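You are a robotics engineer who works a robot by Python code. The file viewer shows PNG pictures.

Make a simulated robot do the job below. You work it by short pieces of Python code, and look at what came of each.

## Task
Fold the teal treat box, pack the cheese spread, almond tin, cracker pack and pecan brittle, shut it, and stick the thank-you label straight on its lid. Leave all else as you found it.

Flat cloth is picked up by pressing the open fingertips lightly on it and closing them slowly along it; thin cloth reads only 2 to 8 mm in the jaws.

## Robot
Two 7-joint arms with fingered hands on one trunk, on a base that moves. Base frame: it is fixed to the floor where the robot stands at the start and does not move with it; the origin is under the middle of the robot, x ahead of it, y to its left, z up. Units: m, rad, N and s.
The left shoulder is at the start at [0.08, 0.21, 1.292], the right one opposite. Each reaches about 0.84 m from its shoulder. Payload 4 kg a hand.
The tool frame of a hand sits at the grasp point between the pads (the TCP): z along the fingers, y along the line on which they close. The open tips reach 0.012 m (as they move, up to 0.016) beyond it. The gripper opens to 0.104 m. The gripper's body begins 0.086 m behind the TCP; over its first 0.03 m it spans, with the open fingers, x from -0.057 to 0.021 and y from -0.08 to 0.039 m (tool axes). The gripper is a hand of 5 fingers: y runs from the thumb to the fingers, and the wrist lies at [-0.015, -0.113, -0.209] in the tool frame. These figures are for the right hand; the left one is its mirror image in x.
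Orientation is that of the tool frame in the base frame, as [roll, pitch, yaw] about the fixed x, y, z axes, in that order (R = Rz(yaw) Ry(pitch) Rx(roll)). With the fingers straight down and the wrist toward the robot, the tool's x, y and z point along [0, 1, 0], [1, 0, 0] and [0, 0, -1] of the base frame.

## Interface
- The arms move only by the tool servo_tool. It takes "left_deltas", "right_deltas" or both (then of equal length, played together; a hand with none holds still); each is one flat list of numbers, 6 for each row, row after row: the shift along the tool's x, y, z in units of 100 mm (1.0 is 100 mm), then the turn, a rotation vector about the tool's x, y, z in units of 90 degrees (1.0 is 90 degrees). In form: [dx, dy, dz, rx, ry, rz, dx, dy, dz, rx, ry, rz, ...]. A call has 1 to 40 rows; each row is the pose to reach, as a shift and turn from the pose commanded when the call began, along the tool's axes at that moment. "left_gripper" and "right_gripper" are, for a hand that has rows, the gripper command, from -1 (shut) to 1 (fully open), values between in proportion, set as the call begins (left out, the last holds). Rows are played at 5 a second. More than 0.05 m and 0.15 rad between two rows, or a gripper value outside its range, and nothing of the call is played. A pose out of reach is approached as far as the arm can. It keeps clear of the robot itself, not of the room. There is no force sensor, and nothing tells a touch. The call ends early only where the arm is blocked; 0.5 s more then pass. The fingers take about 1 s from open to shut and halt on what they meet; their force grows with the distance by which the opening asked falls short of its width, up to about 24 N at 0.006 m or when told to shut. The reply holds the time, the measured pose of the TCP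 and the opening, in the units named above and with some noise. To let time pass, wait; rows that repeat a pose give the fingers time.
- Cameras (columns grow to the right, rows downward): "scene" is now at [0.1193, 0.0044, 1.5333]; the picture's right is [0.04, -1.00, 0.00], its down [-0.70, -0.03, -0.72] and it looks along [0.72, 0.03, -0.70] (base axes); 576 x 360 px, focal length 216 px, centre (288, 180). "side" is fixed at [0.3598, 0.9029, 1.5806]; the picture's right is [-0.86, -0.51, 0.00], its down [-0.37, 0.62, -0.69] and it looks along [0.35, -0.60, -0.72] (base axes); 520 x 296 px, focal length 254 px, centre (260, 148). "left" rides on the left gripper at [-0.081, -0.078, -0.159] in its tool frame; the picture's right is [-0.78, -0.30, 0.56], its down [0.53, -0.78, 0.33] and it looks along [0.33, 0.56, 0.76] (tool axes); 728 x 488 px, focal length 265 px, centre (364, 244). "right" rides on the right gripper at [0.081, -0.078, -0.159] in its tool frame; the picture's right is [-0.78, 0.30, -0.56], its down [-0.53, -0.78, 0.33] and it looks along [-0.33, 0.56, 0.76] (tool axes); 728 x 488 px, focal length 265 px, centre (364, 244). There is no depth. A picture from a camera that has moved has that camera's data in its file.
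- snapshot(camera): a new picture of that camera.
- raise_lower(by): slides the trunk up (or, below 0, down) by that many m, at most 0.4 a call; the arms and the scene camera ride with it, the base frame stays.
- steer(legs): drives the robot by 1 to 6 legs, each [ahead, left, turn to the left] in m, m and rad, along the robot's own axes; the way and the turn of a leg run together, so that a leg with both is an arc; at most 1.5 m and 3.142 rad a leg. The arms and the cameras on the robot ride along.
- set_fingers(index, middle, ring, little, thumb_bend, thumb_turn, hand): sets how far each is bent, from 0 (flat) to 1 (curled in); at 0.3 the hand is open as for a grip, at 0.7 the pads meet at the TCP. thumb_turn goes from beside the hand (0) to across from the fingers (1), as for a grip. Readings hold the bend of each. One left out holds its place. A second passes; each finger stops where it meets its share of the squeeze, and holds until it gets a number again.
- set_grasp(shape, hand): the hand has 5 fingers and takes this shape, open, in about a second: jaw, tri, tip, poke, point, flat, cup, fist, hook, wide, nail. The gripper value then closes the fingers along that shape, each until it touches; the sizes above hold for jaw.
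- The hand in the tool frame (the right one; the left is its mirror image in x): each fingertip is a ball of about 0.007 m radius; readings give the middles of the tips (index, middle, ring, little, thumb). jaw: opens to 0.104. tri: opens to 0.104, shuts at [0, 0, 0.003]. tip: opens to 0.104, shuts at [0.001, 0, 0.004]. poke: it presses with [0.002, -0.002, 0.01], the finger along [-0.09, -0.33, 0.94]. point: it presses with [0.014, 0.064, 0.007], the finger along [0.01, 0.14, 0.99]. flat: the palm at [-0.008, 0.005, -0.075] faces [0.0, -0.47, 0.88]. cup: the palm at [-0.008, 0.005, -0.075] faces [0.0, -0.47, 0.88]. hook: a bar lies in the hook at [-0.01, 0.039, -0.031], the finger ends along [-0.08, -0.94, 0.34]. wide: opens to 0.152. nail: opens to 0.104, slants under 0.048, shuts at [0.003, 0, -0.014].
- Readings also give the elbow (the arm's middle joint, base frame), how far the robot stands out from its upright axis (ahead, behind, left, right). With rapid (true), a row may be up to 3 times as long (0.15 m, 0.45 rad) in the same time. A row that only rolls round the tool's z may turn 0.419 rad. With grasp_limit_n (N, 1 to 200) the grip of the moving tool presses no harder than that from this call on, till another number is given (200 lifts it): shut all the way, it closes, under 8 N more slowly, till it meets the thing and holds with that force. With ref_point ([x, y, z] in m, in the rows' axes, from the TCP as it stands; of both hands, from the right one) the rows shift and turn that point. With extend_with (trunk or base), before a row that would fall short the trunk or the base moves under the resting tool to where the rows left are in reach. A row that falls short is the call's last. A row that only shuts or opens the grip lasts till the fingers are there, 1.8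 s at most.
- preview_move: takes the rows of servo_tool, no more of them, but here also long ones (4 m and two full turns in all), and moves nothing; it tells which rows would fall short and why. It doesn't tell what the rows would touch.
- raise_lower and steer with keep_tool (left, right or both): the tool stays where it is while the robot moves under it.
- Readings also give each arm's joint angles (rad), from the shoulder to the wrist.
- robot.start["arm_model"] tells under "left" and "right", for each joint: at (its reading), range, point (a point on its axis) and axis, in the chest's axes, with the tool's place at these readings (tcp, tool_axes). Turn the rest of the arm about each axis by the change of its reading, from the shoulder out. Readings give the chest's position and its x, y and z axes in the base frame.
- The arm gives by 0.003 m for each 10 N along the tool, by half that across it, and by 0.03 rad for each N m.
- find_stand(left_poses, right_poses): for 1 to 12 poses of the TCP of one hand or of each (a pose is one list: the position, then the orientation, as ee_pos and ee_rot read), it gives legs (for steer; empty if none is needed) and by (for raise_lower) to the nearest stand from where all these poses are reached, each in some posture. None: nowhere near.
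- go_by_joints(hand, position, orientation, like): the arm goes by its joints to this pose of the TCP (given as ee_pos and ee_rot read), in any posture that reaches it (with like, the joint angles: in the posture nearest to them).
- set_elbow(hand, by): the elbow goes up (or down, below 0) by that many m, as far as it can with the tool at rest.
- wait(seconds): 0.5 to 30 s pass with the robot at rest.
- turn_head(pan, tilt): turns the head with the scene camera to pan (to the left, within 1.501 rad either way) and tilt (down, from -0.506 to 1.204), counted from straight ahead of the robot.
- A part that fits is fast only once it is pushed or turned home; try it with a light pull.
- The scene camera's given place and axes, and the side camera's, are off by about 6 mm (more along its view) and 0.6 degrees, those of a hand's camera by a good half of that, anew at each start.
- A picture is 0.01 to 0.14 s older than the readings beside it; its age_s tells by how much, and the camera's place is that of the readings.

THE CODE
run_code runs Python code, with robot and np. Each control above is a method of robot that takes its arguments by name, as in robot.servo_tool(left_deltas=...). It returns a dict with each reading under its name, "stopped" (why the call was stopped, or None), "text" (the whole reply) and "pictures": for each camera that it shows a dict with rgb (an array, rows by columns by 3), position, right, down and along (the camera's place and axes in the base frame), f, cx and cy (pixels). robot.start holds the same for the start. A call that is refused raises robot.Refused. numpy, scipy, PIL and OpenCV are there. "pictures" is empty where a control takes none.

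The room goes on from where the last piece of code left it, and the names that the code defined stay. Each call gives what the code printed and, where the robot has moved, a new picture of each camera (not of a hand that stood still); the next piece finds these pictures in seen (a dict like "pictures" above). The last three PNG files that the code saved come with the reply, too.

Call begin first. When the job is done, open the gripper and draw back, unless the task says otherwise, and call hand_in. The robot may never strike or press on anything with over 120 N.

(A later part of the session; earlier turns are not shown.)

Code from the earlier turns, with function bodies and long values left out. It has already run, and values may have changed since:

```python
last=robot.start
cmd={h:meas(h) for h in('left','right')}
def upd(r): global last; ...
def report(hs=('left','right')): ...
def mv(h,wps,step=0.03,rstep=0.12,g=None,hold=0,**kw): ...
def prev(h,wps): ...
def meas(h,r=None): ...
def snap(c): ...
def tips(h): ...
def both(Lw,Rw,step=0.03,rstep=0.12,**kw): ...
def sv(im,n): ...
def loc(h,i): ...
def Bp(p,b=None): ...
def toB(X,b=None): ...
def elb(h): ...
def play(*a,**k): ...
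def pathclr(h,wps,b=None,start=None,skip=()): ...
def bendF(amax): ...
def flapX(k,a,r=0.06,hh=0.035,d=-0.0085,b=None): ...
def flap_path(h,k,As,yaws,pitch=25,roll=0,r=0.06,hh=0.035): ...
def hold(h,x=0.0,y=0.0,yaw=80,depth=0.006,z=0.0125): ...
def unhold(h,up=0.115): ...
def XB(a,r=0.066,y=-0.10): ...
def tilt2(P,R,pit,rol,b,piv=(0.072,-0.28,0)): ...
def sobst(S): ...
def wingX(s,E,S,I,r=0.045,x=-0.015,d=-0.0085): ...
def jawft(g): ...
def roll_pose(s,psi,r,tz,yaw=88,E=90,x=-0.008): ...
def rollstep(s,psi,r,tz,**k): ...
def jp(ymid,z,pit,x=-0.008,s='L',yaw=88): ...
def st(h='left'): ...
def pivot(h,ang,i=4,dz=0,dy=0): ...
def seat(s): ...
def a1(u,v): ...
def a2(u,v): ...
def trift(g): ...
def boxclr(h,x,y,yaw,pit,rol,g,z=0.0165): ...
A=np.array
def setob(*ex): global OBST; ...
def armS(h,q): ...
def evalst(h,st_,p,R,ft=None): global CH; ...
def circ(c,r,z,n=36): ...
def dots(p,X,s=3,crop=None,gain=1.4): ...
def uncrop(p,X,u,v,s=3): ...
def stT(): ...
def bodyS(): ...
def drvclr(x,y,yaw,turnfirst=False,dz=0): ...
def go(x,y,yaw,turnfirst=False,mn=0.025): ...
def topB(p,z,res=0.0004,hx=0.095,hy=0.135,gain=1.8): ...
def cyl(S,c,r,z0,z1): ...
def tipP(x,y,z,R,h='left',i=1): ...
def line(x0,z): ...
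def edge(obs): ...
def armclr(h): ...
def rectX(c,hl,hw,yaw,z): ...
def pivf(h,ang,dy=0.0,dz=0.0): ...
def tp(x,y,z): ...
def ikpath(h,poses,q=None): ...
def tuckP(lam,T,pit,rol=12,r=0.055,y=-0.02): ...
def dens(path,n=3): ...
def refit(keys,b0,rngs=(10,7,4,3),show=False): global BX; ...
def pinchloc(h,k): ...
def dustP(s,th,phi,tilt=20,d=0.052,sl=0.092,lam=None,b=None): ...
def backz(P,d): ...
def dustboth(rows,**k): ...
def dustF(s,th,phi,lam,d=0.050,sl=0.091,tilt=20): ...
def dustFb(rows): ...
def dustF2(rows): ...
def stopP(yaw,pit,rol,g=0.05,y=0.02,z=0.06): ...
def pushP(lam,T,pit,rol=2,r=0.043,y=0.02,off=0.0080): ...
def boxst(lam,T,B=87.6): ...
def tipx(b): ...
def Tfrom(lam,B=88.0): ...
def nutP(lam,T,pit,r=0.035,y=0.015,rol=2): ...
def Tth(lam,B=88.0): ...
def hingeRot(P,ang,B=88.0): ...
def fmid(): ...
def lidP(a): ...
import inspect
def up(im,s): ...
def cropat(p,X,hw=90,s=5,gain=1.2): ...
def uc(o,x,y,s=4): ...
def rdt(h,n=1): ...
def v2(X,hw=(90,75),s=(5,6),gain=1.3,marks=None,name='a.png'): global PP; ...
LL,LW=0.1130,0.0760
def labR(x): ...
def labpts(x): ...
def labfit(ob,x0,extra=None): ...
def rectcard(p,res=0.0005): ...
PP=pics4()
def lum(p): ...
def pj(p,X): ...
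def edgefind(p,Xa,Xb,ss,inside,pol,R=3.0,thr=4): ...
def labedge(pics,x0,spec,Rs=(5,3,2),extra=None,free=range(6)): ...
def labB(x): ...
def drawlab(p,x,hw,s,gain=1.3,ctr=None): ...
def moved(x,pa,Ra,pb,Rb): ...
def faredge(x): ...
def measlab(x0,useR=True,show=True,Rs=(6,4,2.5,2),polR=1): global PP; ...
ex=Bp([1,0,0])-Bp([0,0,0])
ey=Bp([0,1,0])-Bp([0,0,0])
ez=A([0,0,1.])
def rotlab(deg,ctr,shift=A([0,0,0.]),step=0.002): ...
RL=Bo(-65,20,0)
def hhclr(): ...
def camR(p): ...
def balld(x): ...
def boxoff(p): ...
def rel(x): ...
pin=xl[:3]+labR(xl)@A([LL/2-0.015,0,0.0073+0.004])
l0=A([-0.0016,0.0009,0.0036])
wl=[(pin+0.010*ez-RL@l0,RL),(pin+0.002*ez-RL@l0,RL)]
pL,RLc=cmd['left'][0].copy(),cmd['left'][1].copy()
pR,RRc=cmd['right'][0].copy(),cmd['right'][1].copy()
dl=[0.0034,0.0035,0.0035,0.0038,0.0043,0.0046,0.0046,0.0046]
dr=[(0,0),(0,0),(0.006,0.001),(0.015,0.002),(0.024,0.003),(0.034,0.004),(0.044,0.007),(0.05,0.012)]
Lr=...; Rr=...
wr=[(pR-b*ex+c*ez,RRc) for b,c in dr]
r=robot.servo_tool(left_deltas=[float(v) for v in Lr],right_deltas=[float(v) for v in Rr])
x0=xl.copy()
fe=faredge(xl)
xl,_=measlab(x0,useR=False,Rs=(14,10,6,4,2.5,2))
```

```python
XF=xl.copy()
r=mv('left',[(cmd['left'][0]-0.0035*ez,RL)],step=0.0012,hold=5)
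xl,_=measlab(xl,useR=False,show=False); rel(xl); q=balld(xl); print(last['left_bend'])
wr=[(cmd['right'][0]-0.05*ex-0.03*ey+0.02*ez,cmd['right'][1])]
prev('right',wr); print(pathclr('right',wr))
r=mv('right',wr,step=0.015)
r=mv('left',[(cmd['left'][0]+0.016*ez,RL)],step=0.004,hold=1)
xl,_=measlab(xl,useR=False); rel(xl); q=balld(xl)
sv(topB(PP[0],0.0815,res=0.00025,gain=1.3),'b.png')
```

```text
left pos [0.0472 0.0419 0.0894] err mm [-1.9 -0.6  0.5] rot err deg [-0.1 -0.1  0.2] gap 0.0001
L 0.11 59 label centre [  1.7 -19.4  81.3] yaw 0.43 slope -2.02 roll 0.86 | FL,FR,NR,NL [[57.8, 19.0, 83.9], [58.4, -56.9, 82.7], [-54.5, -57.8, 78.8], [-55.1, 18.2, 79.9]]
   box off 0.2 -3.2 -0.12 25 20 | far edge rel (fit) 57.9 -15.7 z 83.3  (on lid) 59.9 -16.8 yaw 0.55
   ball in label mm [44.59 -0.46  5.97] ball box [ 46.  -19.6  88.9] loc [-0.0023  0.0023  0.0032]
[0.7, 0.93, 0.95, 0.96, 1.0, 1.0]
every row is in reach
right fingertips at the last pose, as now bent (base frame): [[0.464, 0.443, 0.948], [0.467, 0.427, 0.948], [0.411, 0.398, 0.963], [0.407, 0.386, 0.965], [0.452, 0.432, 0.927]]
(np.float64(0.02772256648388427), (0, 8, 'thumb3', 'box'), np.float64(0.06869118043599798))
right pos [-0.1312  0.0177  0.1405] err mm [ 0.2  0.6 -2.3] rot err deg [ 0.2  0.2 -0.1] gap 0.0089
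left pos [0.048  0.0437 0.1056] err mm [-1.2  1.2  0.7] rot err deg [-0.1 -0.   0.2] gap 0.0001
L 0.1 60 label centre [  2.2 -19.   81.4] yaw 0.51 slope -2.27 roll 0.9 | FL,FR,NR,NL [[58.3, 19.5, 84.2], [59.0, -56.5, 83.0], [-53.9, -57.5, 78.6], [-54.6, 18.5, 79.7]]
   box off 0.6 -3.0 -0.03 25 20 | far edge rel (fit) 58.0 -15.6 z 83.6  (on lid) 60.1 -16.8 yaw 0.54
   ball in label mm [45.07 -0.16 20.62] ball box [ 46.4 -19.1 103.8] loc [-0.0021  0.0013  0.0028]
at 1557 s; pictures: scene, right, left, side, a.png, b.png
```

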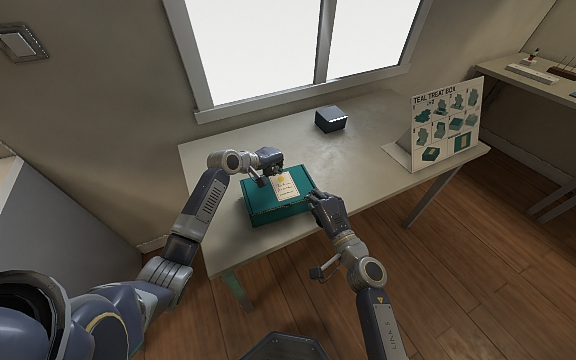

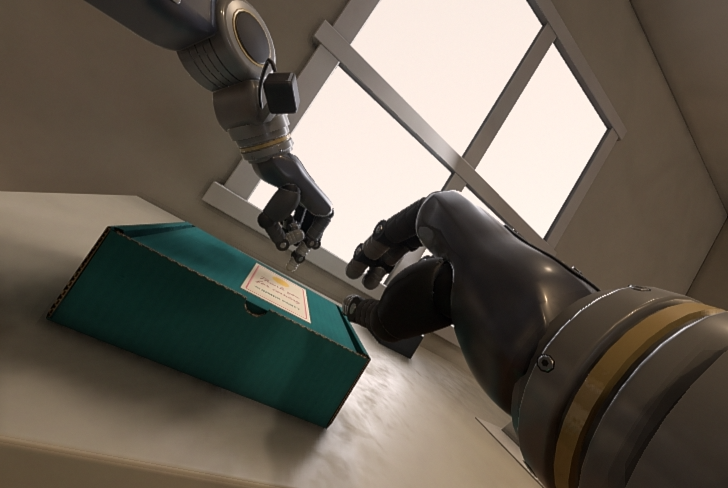

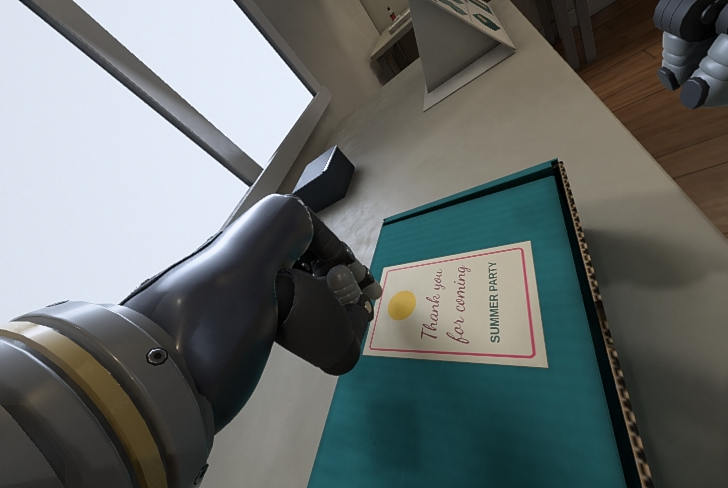

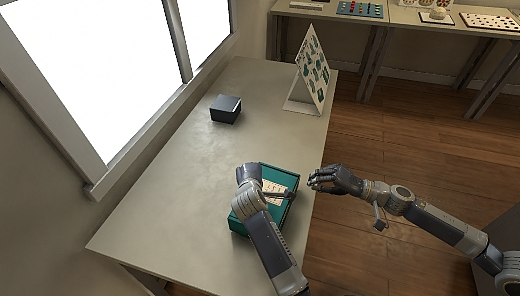

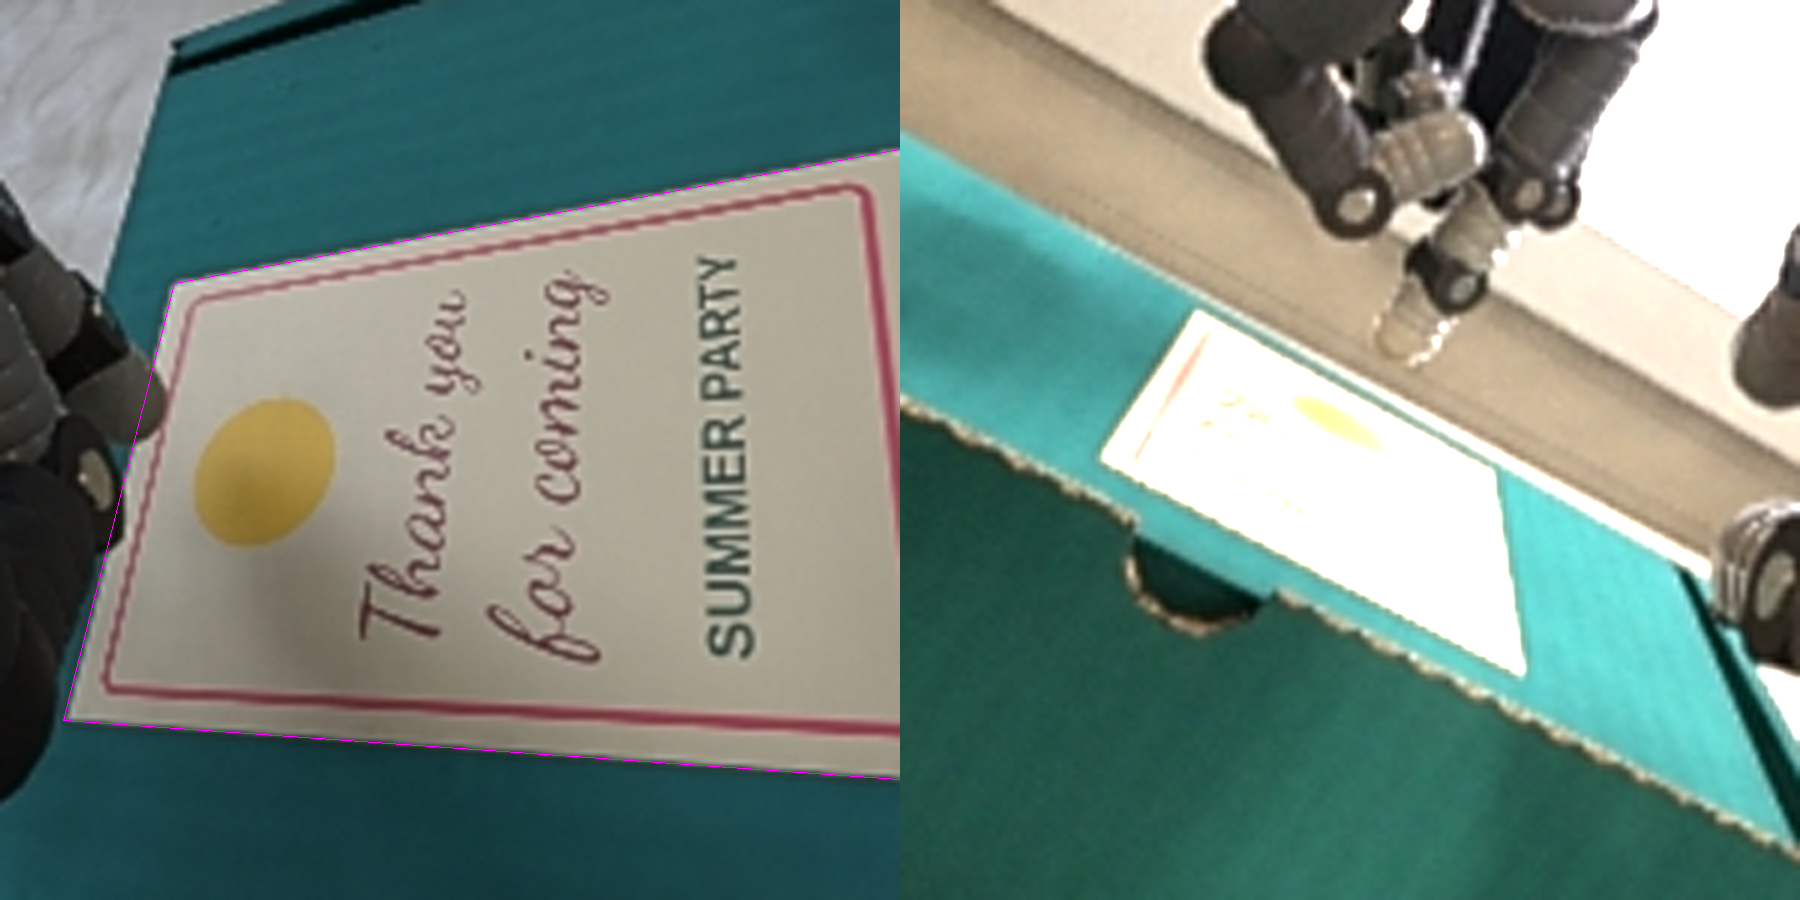

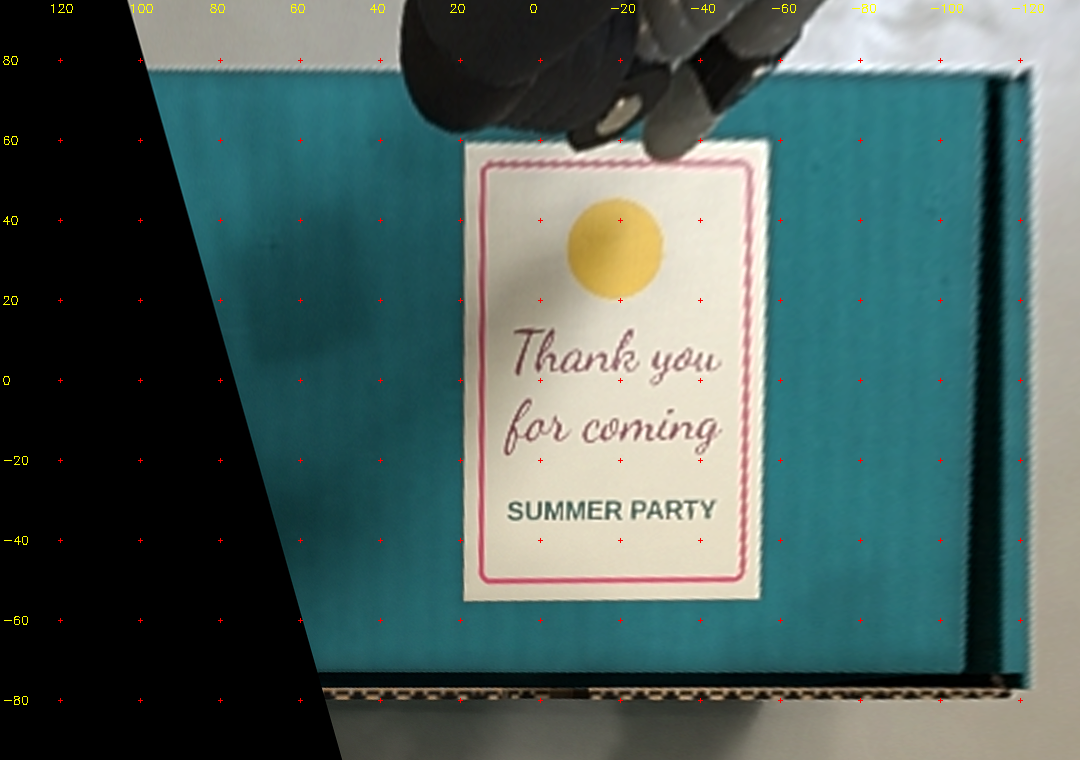

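```python
XF=xl.copy()
def labpose(a,b,h):  # left TCP pose with ball centre h above contact at label coords a,b
    X=XF[:3]+labR(XF)@A([a,b,0])+A([0,0,0.0073+h])
    return (X-RL@l0,RL)
prev('left',[labpose(0,0,0.012),labpose(-0.044,0.026,0),labpose(-0.044,-0.026,0),labpose(0.044,-0.026,0)])
r=mv('left',[labpose(0,0,0.012),labpose(0,0,0.003)],step=0.008)
spL=dict(pol=-1,rng=[(0.55,0.97),(0.8,0.97),(0.04,0.95),(0.06,0.95)])
for h in (0.001,-0.002,-0.0045):
    r=mv('left',[labpose(0,0,h)],step=0.0012,hold=3)
    xl,_=measlab(XF,useR=False,show=(h<-0.004),Rs=(8,5,3,2)); q=balld(xl)
print(armclr('left'),elb('left'))
```

```text
every row is in reach
left fingertips at the last pose, as now bent (base frame): [[0.632, 0.465, 0.89], [0.629, 0.489, 0.935], [0.639, 0.503, 0.942], [0.648, 0.512, 0.947], [0.618, 0.479, 0.93]]
left pos [0.0054 0.0451 0.0941] err mm [-0.4 -0.7 -0.7] rot err deg [-0.1  0.   0.2] gap 0.0001
left pos [0.0052 0.0448 0.093 ] err mm [-0.6 -1.   0.2] rot err deg [-0.1 -0.   0.2] gap 0.0001
L 0.16 57 label centre [  1.  -18.7  81.9] yaw 0.78 slope -2.97 roll 0.75 | FL,FR,NR,NL [[56.9, 20.1, 85.4], [58.0, -55.9, 84.4], [-54.8, -57.5, 78.5], [-55.9, 18.5, 79.5]]
   ball in label mm [ 2.28  0.72 10.02] ball box [  2.8 -18.1  92.1] loc [-0.0021  0.0013  0.0028]
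left pos [0.0053 0.0442 0.0906] err mm [-0.5 -1.6  0.8] rot err deg [-0.1 -0.   0.2] gap 0.0001
L 0.24 61 label centre [ -1.3 -14.2  90.7] yaw 2.65 slope -6.13 roll 5.63 | FL,FR,NR,NL [[52.7, 26.1, 100.4], [57.0, -49.4, 93.0], [-55.3, -54.6, 80.9], [-59.5, 20.9, 88.4]]
   ball in label mm [ 4.5  -5.76 -1.78] ball box [  3.7 -19.5  88.8] loc [-0.0021  0.0013  0.0028]
left pos [0.0043 0.045  0.0883] err mm [-1.4 -0.8  1. ] rot err deg [-0.1  0.1  0.2] gap 0.0001
L 0.17 62 label centre [ -2.8 -15.1  90.8] yaw 2.69 slope -5.09 roll 5.42 | FL,FR,NR,NL [[51.4, 25.3, 99.4], [55.5, -50.2, 92.3], [-56.9, -55.5, 82.3], [-61.1, 20.0, 89.4]]
   ball in label mm [ 4.69 -5.64 -2.81] ball box [  2.4 -20.2  87.9] loc [-0.0021  0.0013  0.0028]
0.116 [-0.25    0.4154  0.1514]
at 1564 s; pictures: scene, left, side, a.png
```

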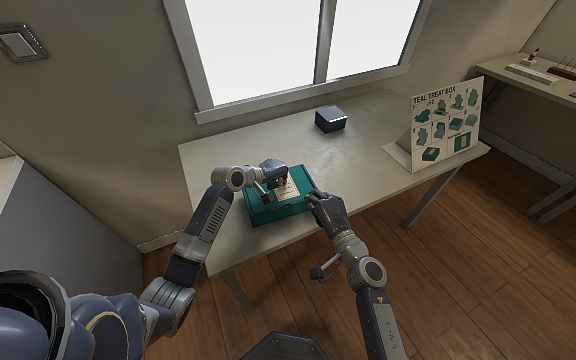

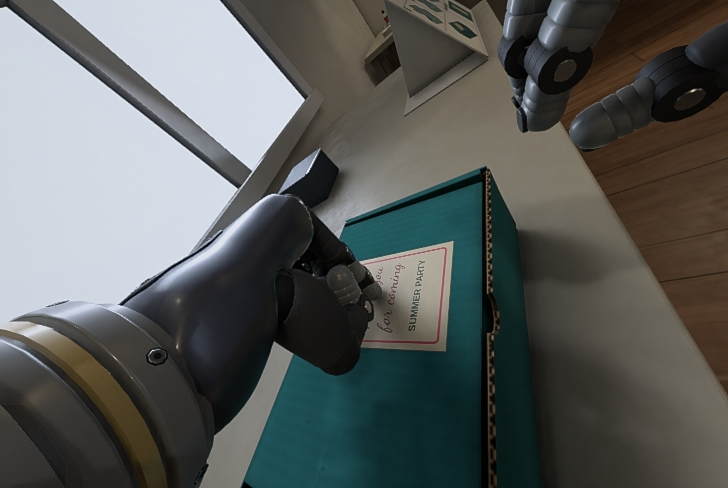

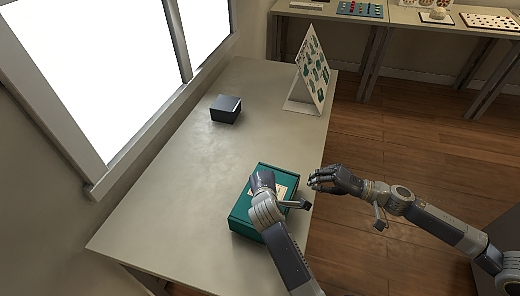

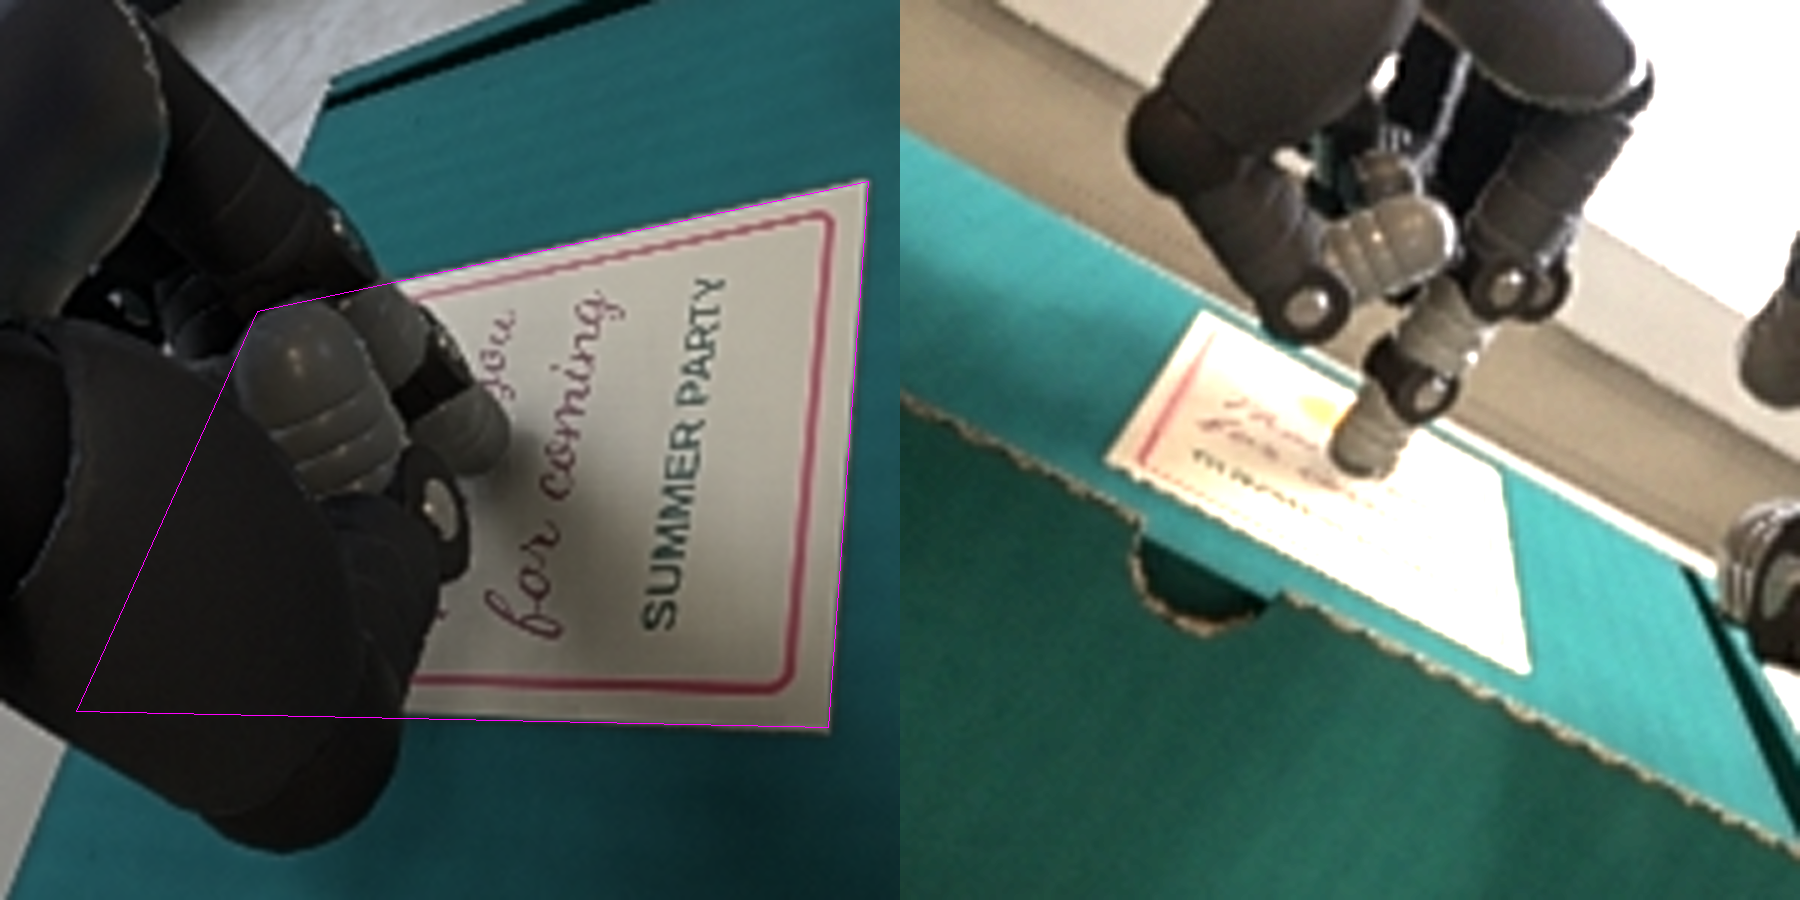

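```python
H0=snap('right')
for h in (-0.006,-0.008):
    r=mv('left',[labpose(0,0,h)],step=0.001,hold=4)
    print(loc('left',0),last['left_bend'])
H1=snap('right')
a,o=cropat(H0,XF[:3]-0.03*ex,hw=56,s=8,gain=1.3); b=np.clip(up(H1['rgb'][o[1]:o[1]+112,o[0]:o[0]+112],8)*1.3,0,255).astype(np.uint8)
sv(np.hstack([a,b]),'a.png')
```

```text
left pos [0.0042 0.0453 0.0884] err mm [-1.6 -0.5  2.6] rot err deg [-0.1 -0.1  0.2] gap 0.0001
[-0.0021  0.0013  0.0028] [0.71, 0.93, 0.95, 0.96, 1.0, 1.0]
left pos [0.0043 0.045  0.0884] err mm [-1.4 -0.8  4.6] rot err deg [-0.5 -0.3  0.3] gap 0.0001
[-0.0021  0.0013  0.0028] [0.71, 0.93, 0.95, 0.96, 1.0, 1.0]
at 1567 s; pictures: scene, side, a.png
```

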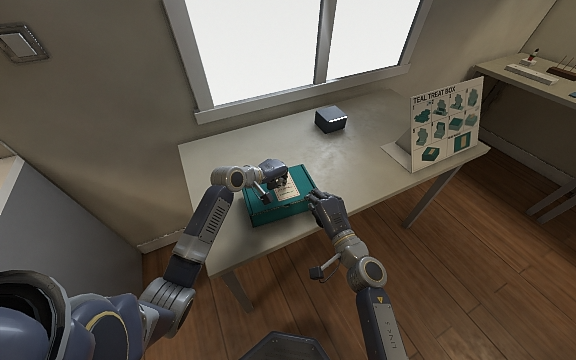

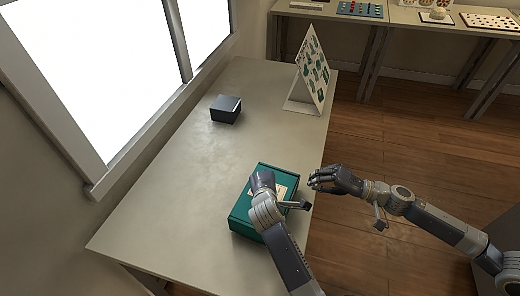

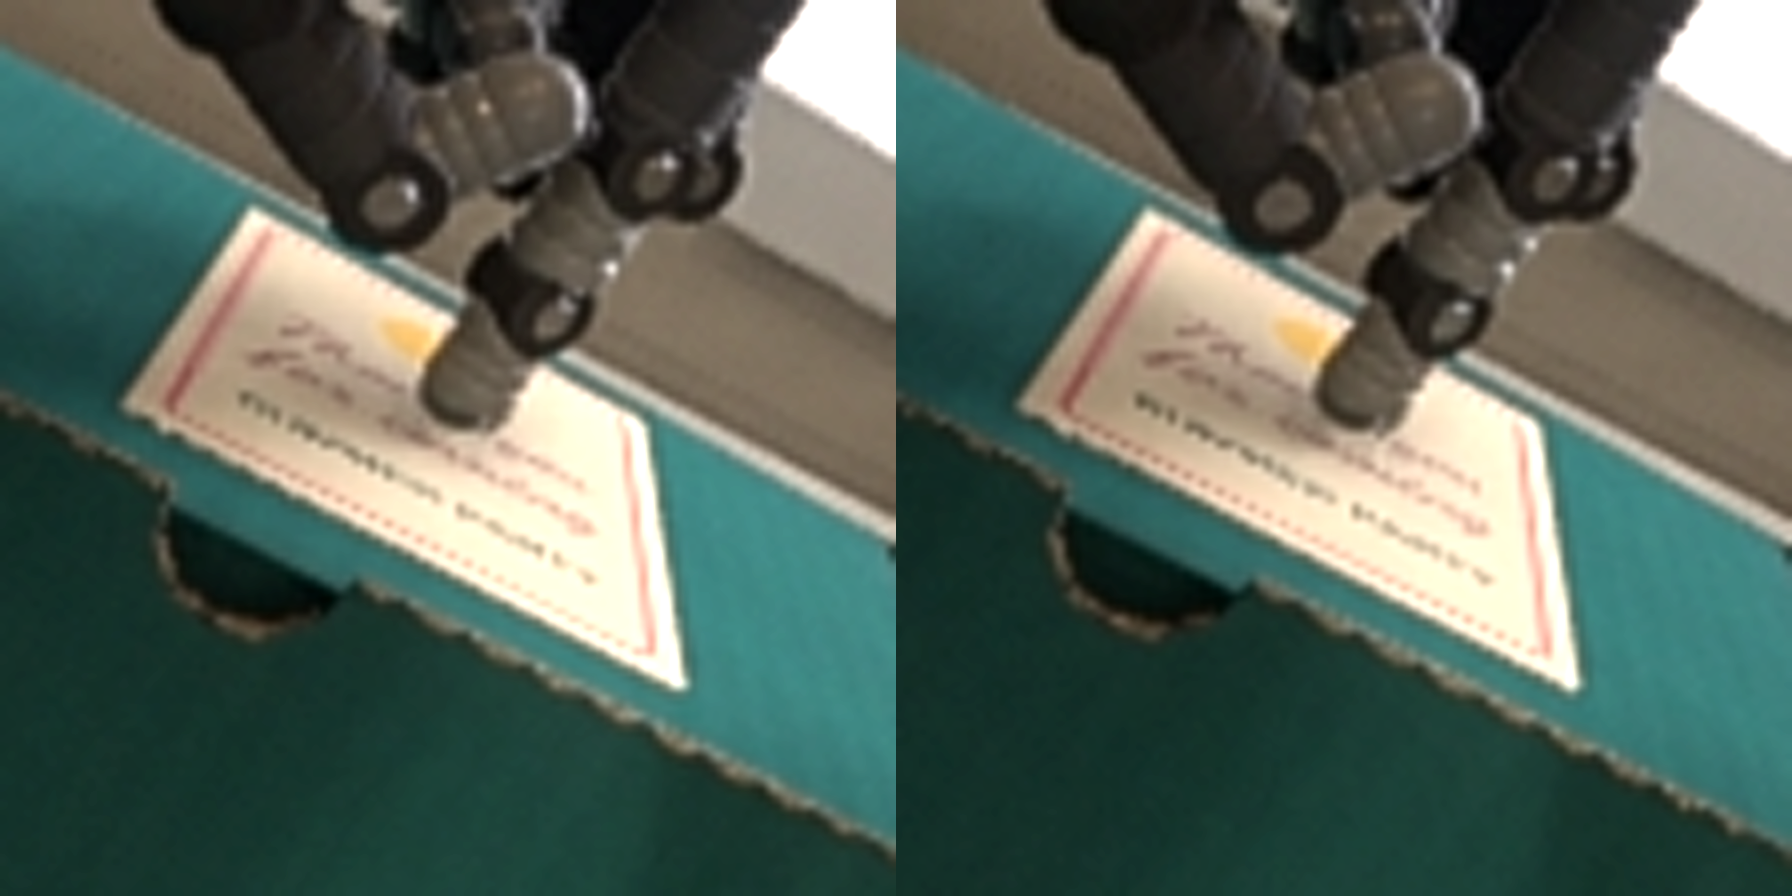

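```python
r=mv('left',[labpose(0,0,0.008)],step=0.003)
import io,contextlib
for a,b in [(0.043,0),(0.043,-0.026),(0,-0.026),(-0.043,-0.026),(-0.043,0),(-0.043,0.026),(0,0.026),(0.043,0.026)]:
    with contextlib.redirect_stdout(io.StringIO()):
        r=mv('left',[labpose(a,b,0.008),labpose(a,b,0.001)],step=0.012)
        e0=(meas('left')[0]-cmd['left'][0])[2]
        h=-0.004
        r=mv('left',[labpose(a,b,h)],step=0.0015,hold=1)
        for k in range(4):
            e=(meas('left')[0]-cmd['left'][0])[2]
            if e>0.0026 or r['stopped']: break
            h-=0.0012
            r=mv('left',[labpose(a,b,h)],step=0.0015,hold=1)
        r=robot.wait(seconds=0.8); upd(r)
        e=(meas('left')[0]-cmd['left'][0])[2]
        zt=meas('left')[0][2]
        r2=mv('left',[labpose(a,b,0.008)],step=0.004)
    print((a,b),'h',round(h*1000,1),'free err',round(e0*1000,1),'pressed err',round(e*1000,1),'z',round(zt,4),r['stopped'],r2['stopped'])
r=mv('left',[(cmd['left'][0]+0.03*ez,RL),(Bp([0.06,0.06,0.17]),RL)],step=0.015)
spL=dict(pol=-1,rng=[(0.04,0.97),(0.06,0.97),(0.04,0.95),(0.06,0.95)])
xl,_=measlab(XF,useR=False); rel(xl)
sv(topB(PP[0],0.0815,res=0.00025,gain=1.3),'b.png')
```

```text
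left pos [0.0041 0.0466 0.0991] err mm [-1.6  0.8 -0.7] rot err deg [-0.1 -0.1  0.2] gap 0.0001
Traceback (most recent call last):
  File "code256", line 11, in <module>
    if e>0.0026 or r['stopped']: break
                   ~^^^^^^^^^^^
TypeError: 'bool' object is not subscriptable
at 1571 s; pictures: scene, left, side
```

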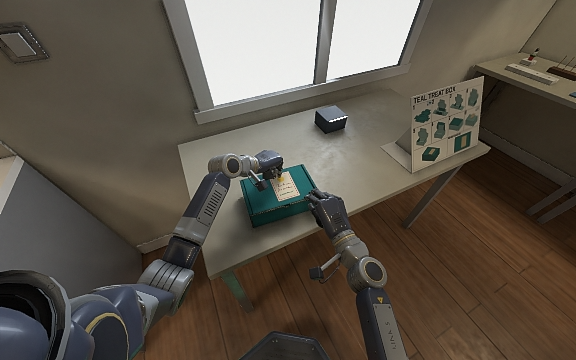

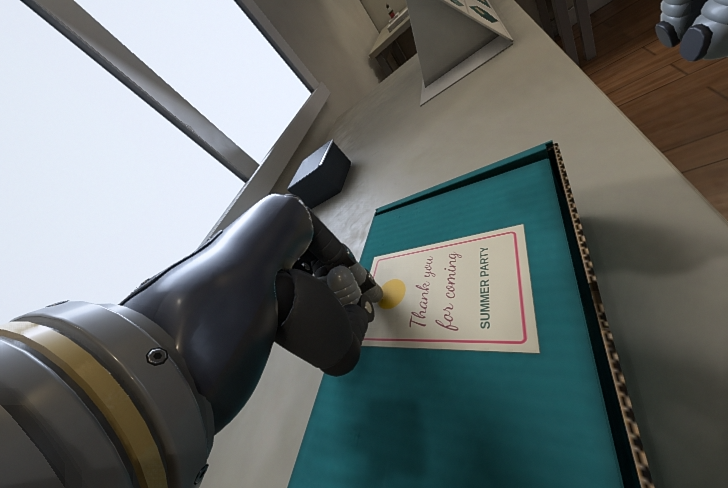

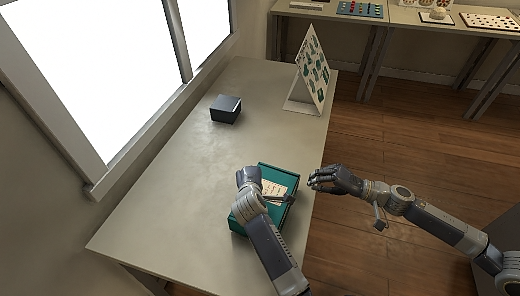

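```python
print(r); report()
first=True
for a,b in [(0.043,0),(0.043,-0.026),(0,-0.026),(-0.043,-0.026),(-0.043,0),(-0.043,0.026),(0,0.026),(0.043,0.026)]:
    with contextlib.redirect_stdout(io.StringIO()):
        e0=0
        if not first:
            mv('left',[labpose(a,b,0.008),labpose(a,b,0.001)],step=0.012)
            e0=(meas('left')[0]-cmd['left'][0])[2]
        first=False
        h=-0.004
        mv('left',[labpose(a,b,h)],step=0.0015,hold=1)
        for k in range(4):
            e=(meas('left')[0]-cmd['left'][0])[2]
            if e>0.0026 or last['stopped']: break
            h-=0.0012
            mv('left',[labpose(a,b,h)],step=0.0015,hold=1)
        s1=last['stopped']
        r=robot.wait(seconds=0.8); upd(r)
        e=(meas('left')[0]-cmd['left'][0])[2]
        zt=meas('left')[0][2]
        mv('left',[labpose(a,b,0.008)],step=0.004)
    print((a,b),'h',round(h*1000,1),'free err',round(e0*1000,1),'pressed err',round(e*1000,1),'z',round(zt,4),s1,last['stopped'])
mv('left',[(cmd['left'][0]+0.03*ez,RL),(Bp([0.06,0.06,0.17]),RL)],step=0.015)
spL=dict(pol=-1,rng=[(0.04,0.97),(0.06,0.97),(0.04,0.95),(0.06,0.95)])
xl,_=measlab(XF,useR=False); rel(xl)
sv(topB(PP[0],0.0815,res=0.00025,gain=1.3),'b.png')
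```

```text
True
left pos [0.0489 0.0439 0.09  ] err mm [0.2 0.4 0.5] rot err deg [-0.1 -0.1  0.2] gap 0.0001
right pos [-0.1311  0.0173  0.1405] err mm [ 0.4  0.1 -2.3] rot err deg [ 0.2  0.2 -0.1] gap 0.0089
(0.043, 0) h -6.4 free err 0 pressed err 2.4 z 0.0895 None None
(0.043, -0.026) h -7.6 free err -1.4 pressed err 2.9 z 0.0884 None None
(0, -0.026) h -7.6 free err -0.2 pressed err 3.6 z 0.0874 None None
(-0.043, -0.026) h -6.4 free err -0.4 pressed err 3.1 z 0.0864 None None
(-0.043, 0) h -7.6 free err -0.6 pressed err 3.3 z 0.0858 None None
(-0.043, 0.026) h -7.6 free err -1.0 pressed err 2.8 z 0.0857 None None
(0, 0.026) h -6.4 free err -1.9 pressed err 2.6 z 0.0884 None None
(0.043, 0.026) h -8.8 free err -1.1 pressed err 3.3 z 0.0884 None None
left pos [0.0646 0.1181 0.1697] err mm [-3.  -0.5 -0.3] rot err deg [-0.  -0.   0.2] gap 0.0001
L 0.08 93 label centre [  1.9 -18.3  82.9] yaw 0.45 slope -2.11 roll 0.52 | FL,FR,NR,NL [[58.0, 20.1, 85.3], [58.7, -55.9, 84.6], [-54.3, -56.8, 80.4], [-54.9, 19.2, 81.1]]
   box off 1.1 -4.1 -0.1 50 20 | far edge rel (fit) 57.3 -13.8 z 84.9  (on lid) 59.4 -16.4 yaw 0.55
at 1623 s; pictures: scene, left, side, a.png, b.png
```

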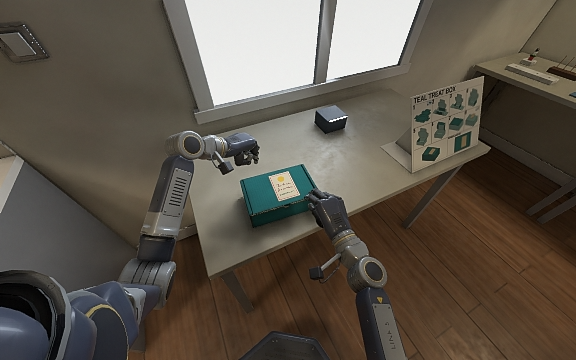

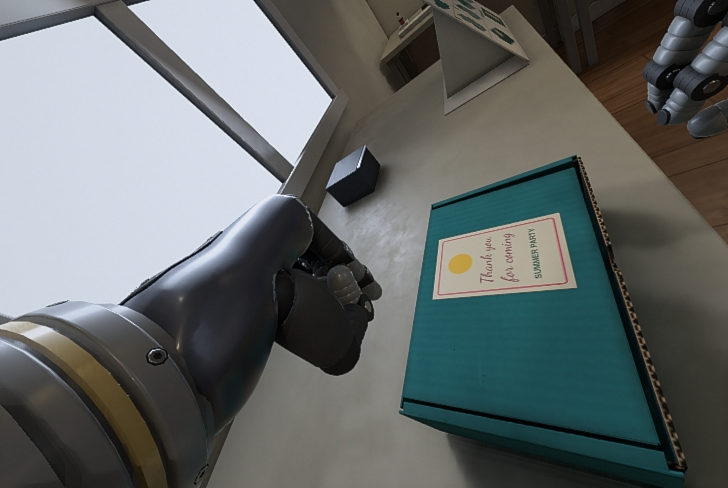

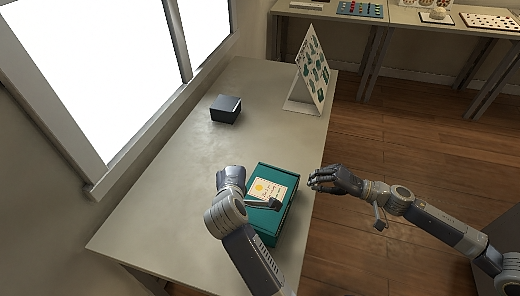

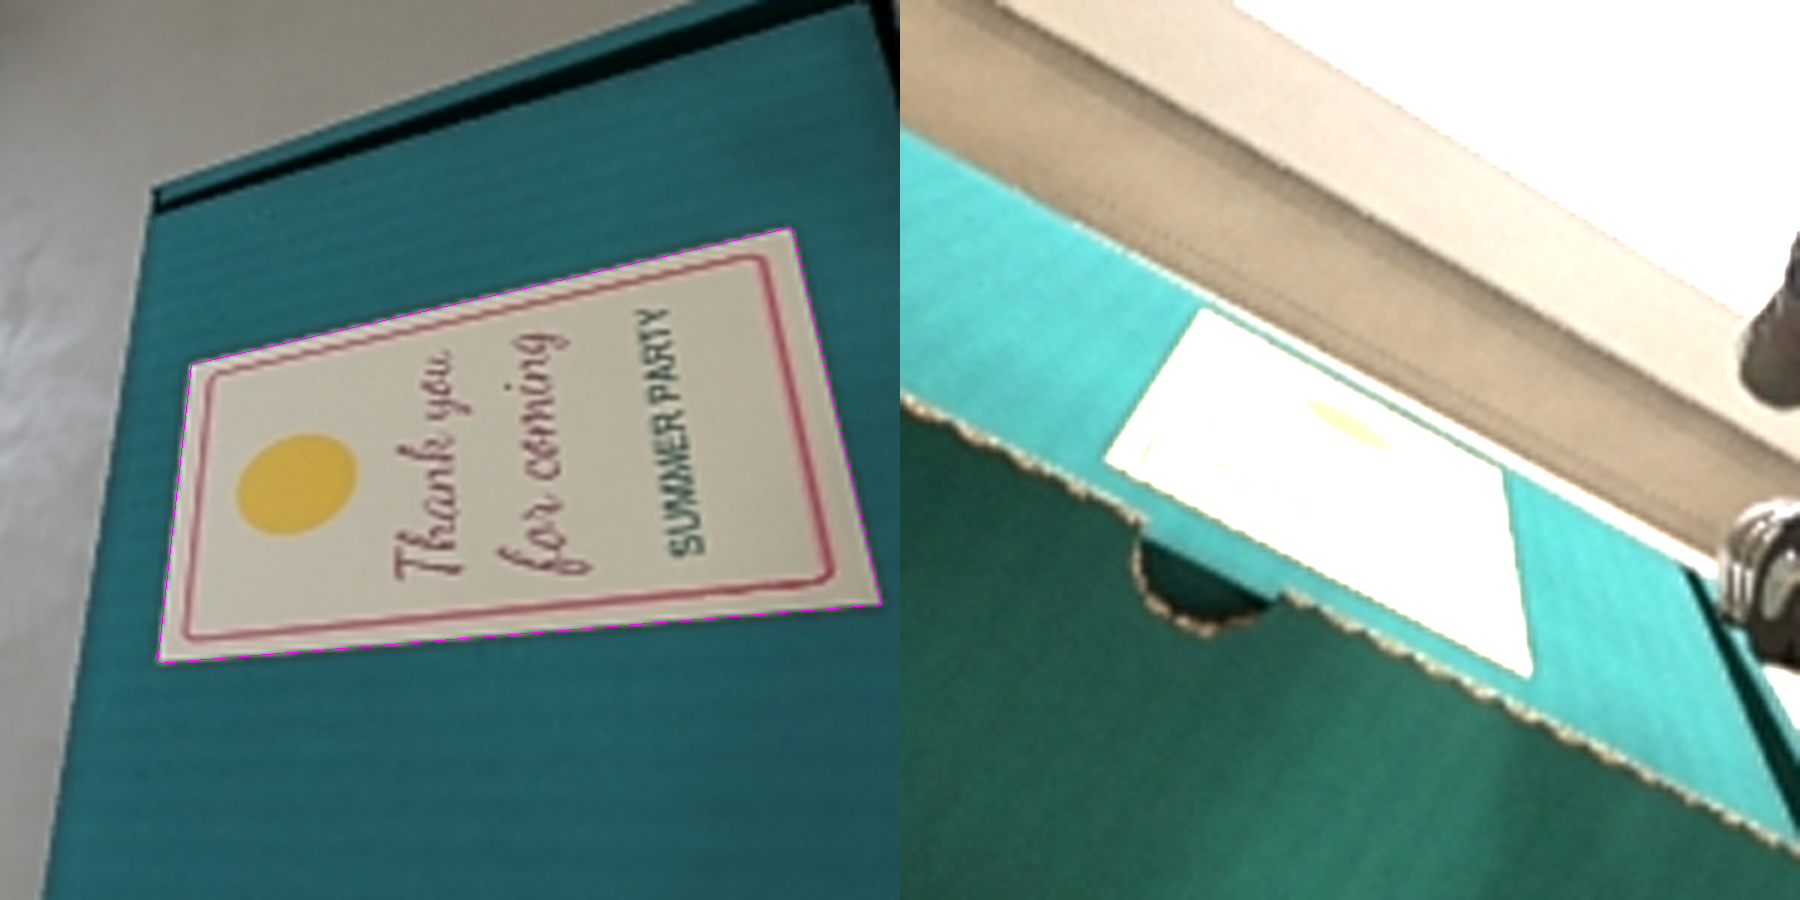

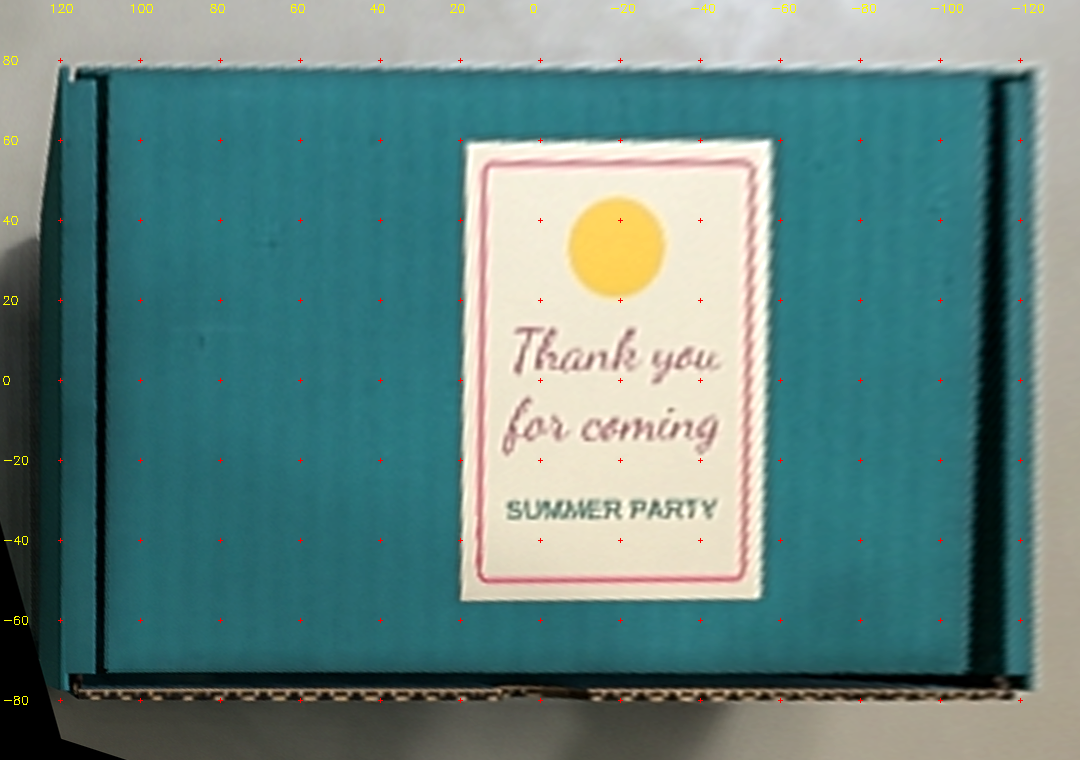

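```python
VIEW=(cmd['left'][0].copy(),cmd['left'][1].copy())
before=rel(xl)
with contextlib.redirect_stdout(io.StringIO()):
    mv('left',[labpose(0,0.004,0.03),labpose(0,0.004,0.002)],step=0.012)
mv('left',[labpose(0,0.004,-0.0046)],step=0.0015,hold=1)
H0=snap('right')
mv('left',[labpose(0,-0.003,-0.0046)],step=0.0012,hold=2)
H1=snap('right')
with contextlib.redirect_stdout(io.StringIO()):
    mv('left',[labpose(0,-0.003,0.01)],step=0.004)
    mv('left',[labpose(0,-0.003,0.04),VIEW],step=0.015)
a,o=cropat(H0,XF[:3]-0.03*ex,hw=56,s=8,gain=1.1); b=np.clip(up(H1['rgb'][o[1]:o[1]+112,o[0]:o[0]+112],8)*1.1,0,255).astype(np.uint8)
xl,_=measlab(xl,useR=False,show=False); after=rel(xl)
sv(np.hstack([a,b]),'a.png')
sv(topB(PP[0],0.0815,res=0.00025,gain=1.3),'b.png')
```

```text
box off 1.1 -4.1 -0.1 50 20 | far edge rel (fit) 57.3 -13.8 z 84.9  (on lid) 59.4 -16.4 yaw 0.55
left pos [0.0059 0.0491 0.0886] err mm [ 0.  -0.7  1.4] rot err deg [-0.  -0.   0.3] gap 0.0001
left pos [0.0037 0.043  0.0884] err mm [-1.9  0.2  1.3] rot err deg [-0.   0.   0.2] gap 0.0001
L 0.07 93 label centre [  2.  -18.2  82. ] yaw 0.43 slope -2.19 roll 0.49 | FL,FR,NR,NL [[58.1, 20.3, 84.5], [58.7, -55.7, 83.9], [-54.2, -56.6, 79.5], [-54.8, 19.4, 80.2]]
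   box off 0.6 -2.9 -0.15 50 20 | far edge rel (fit) 57.8 -14.9 z 84.2  (on lid) 59.4 -16.9 yaw 0.58
at 1634 s; pictures: scene, side, a.png, b.png
```

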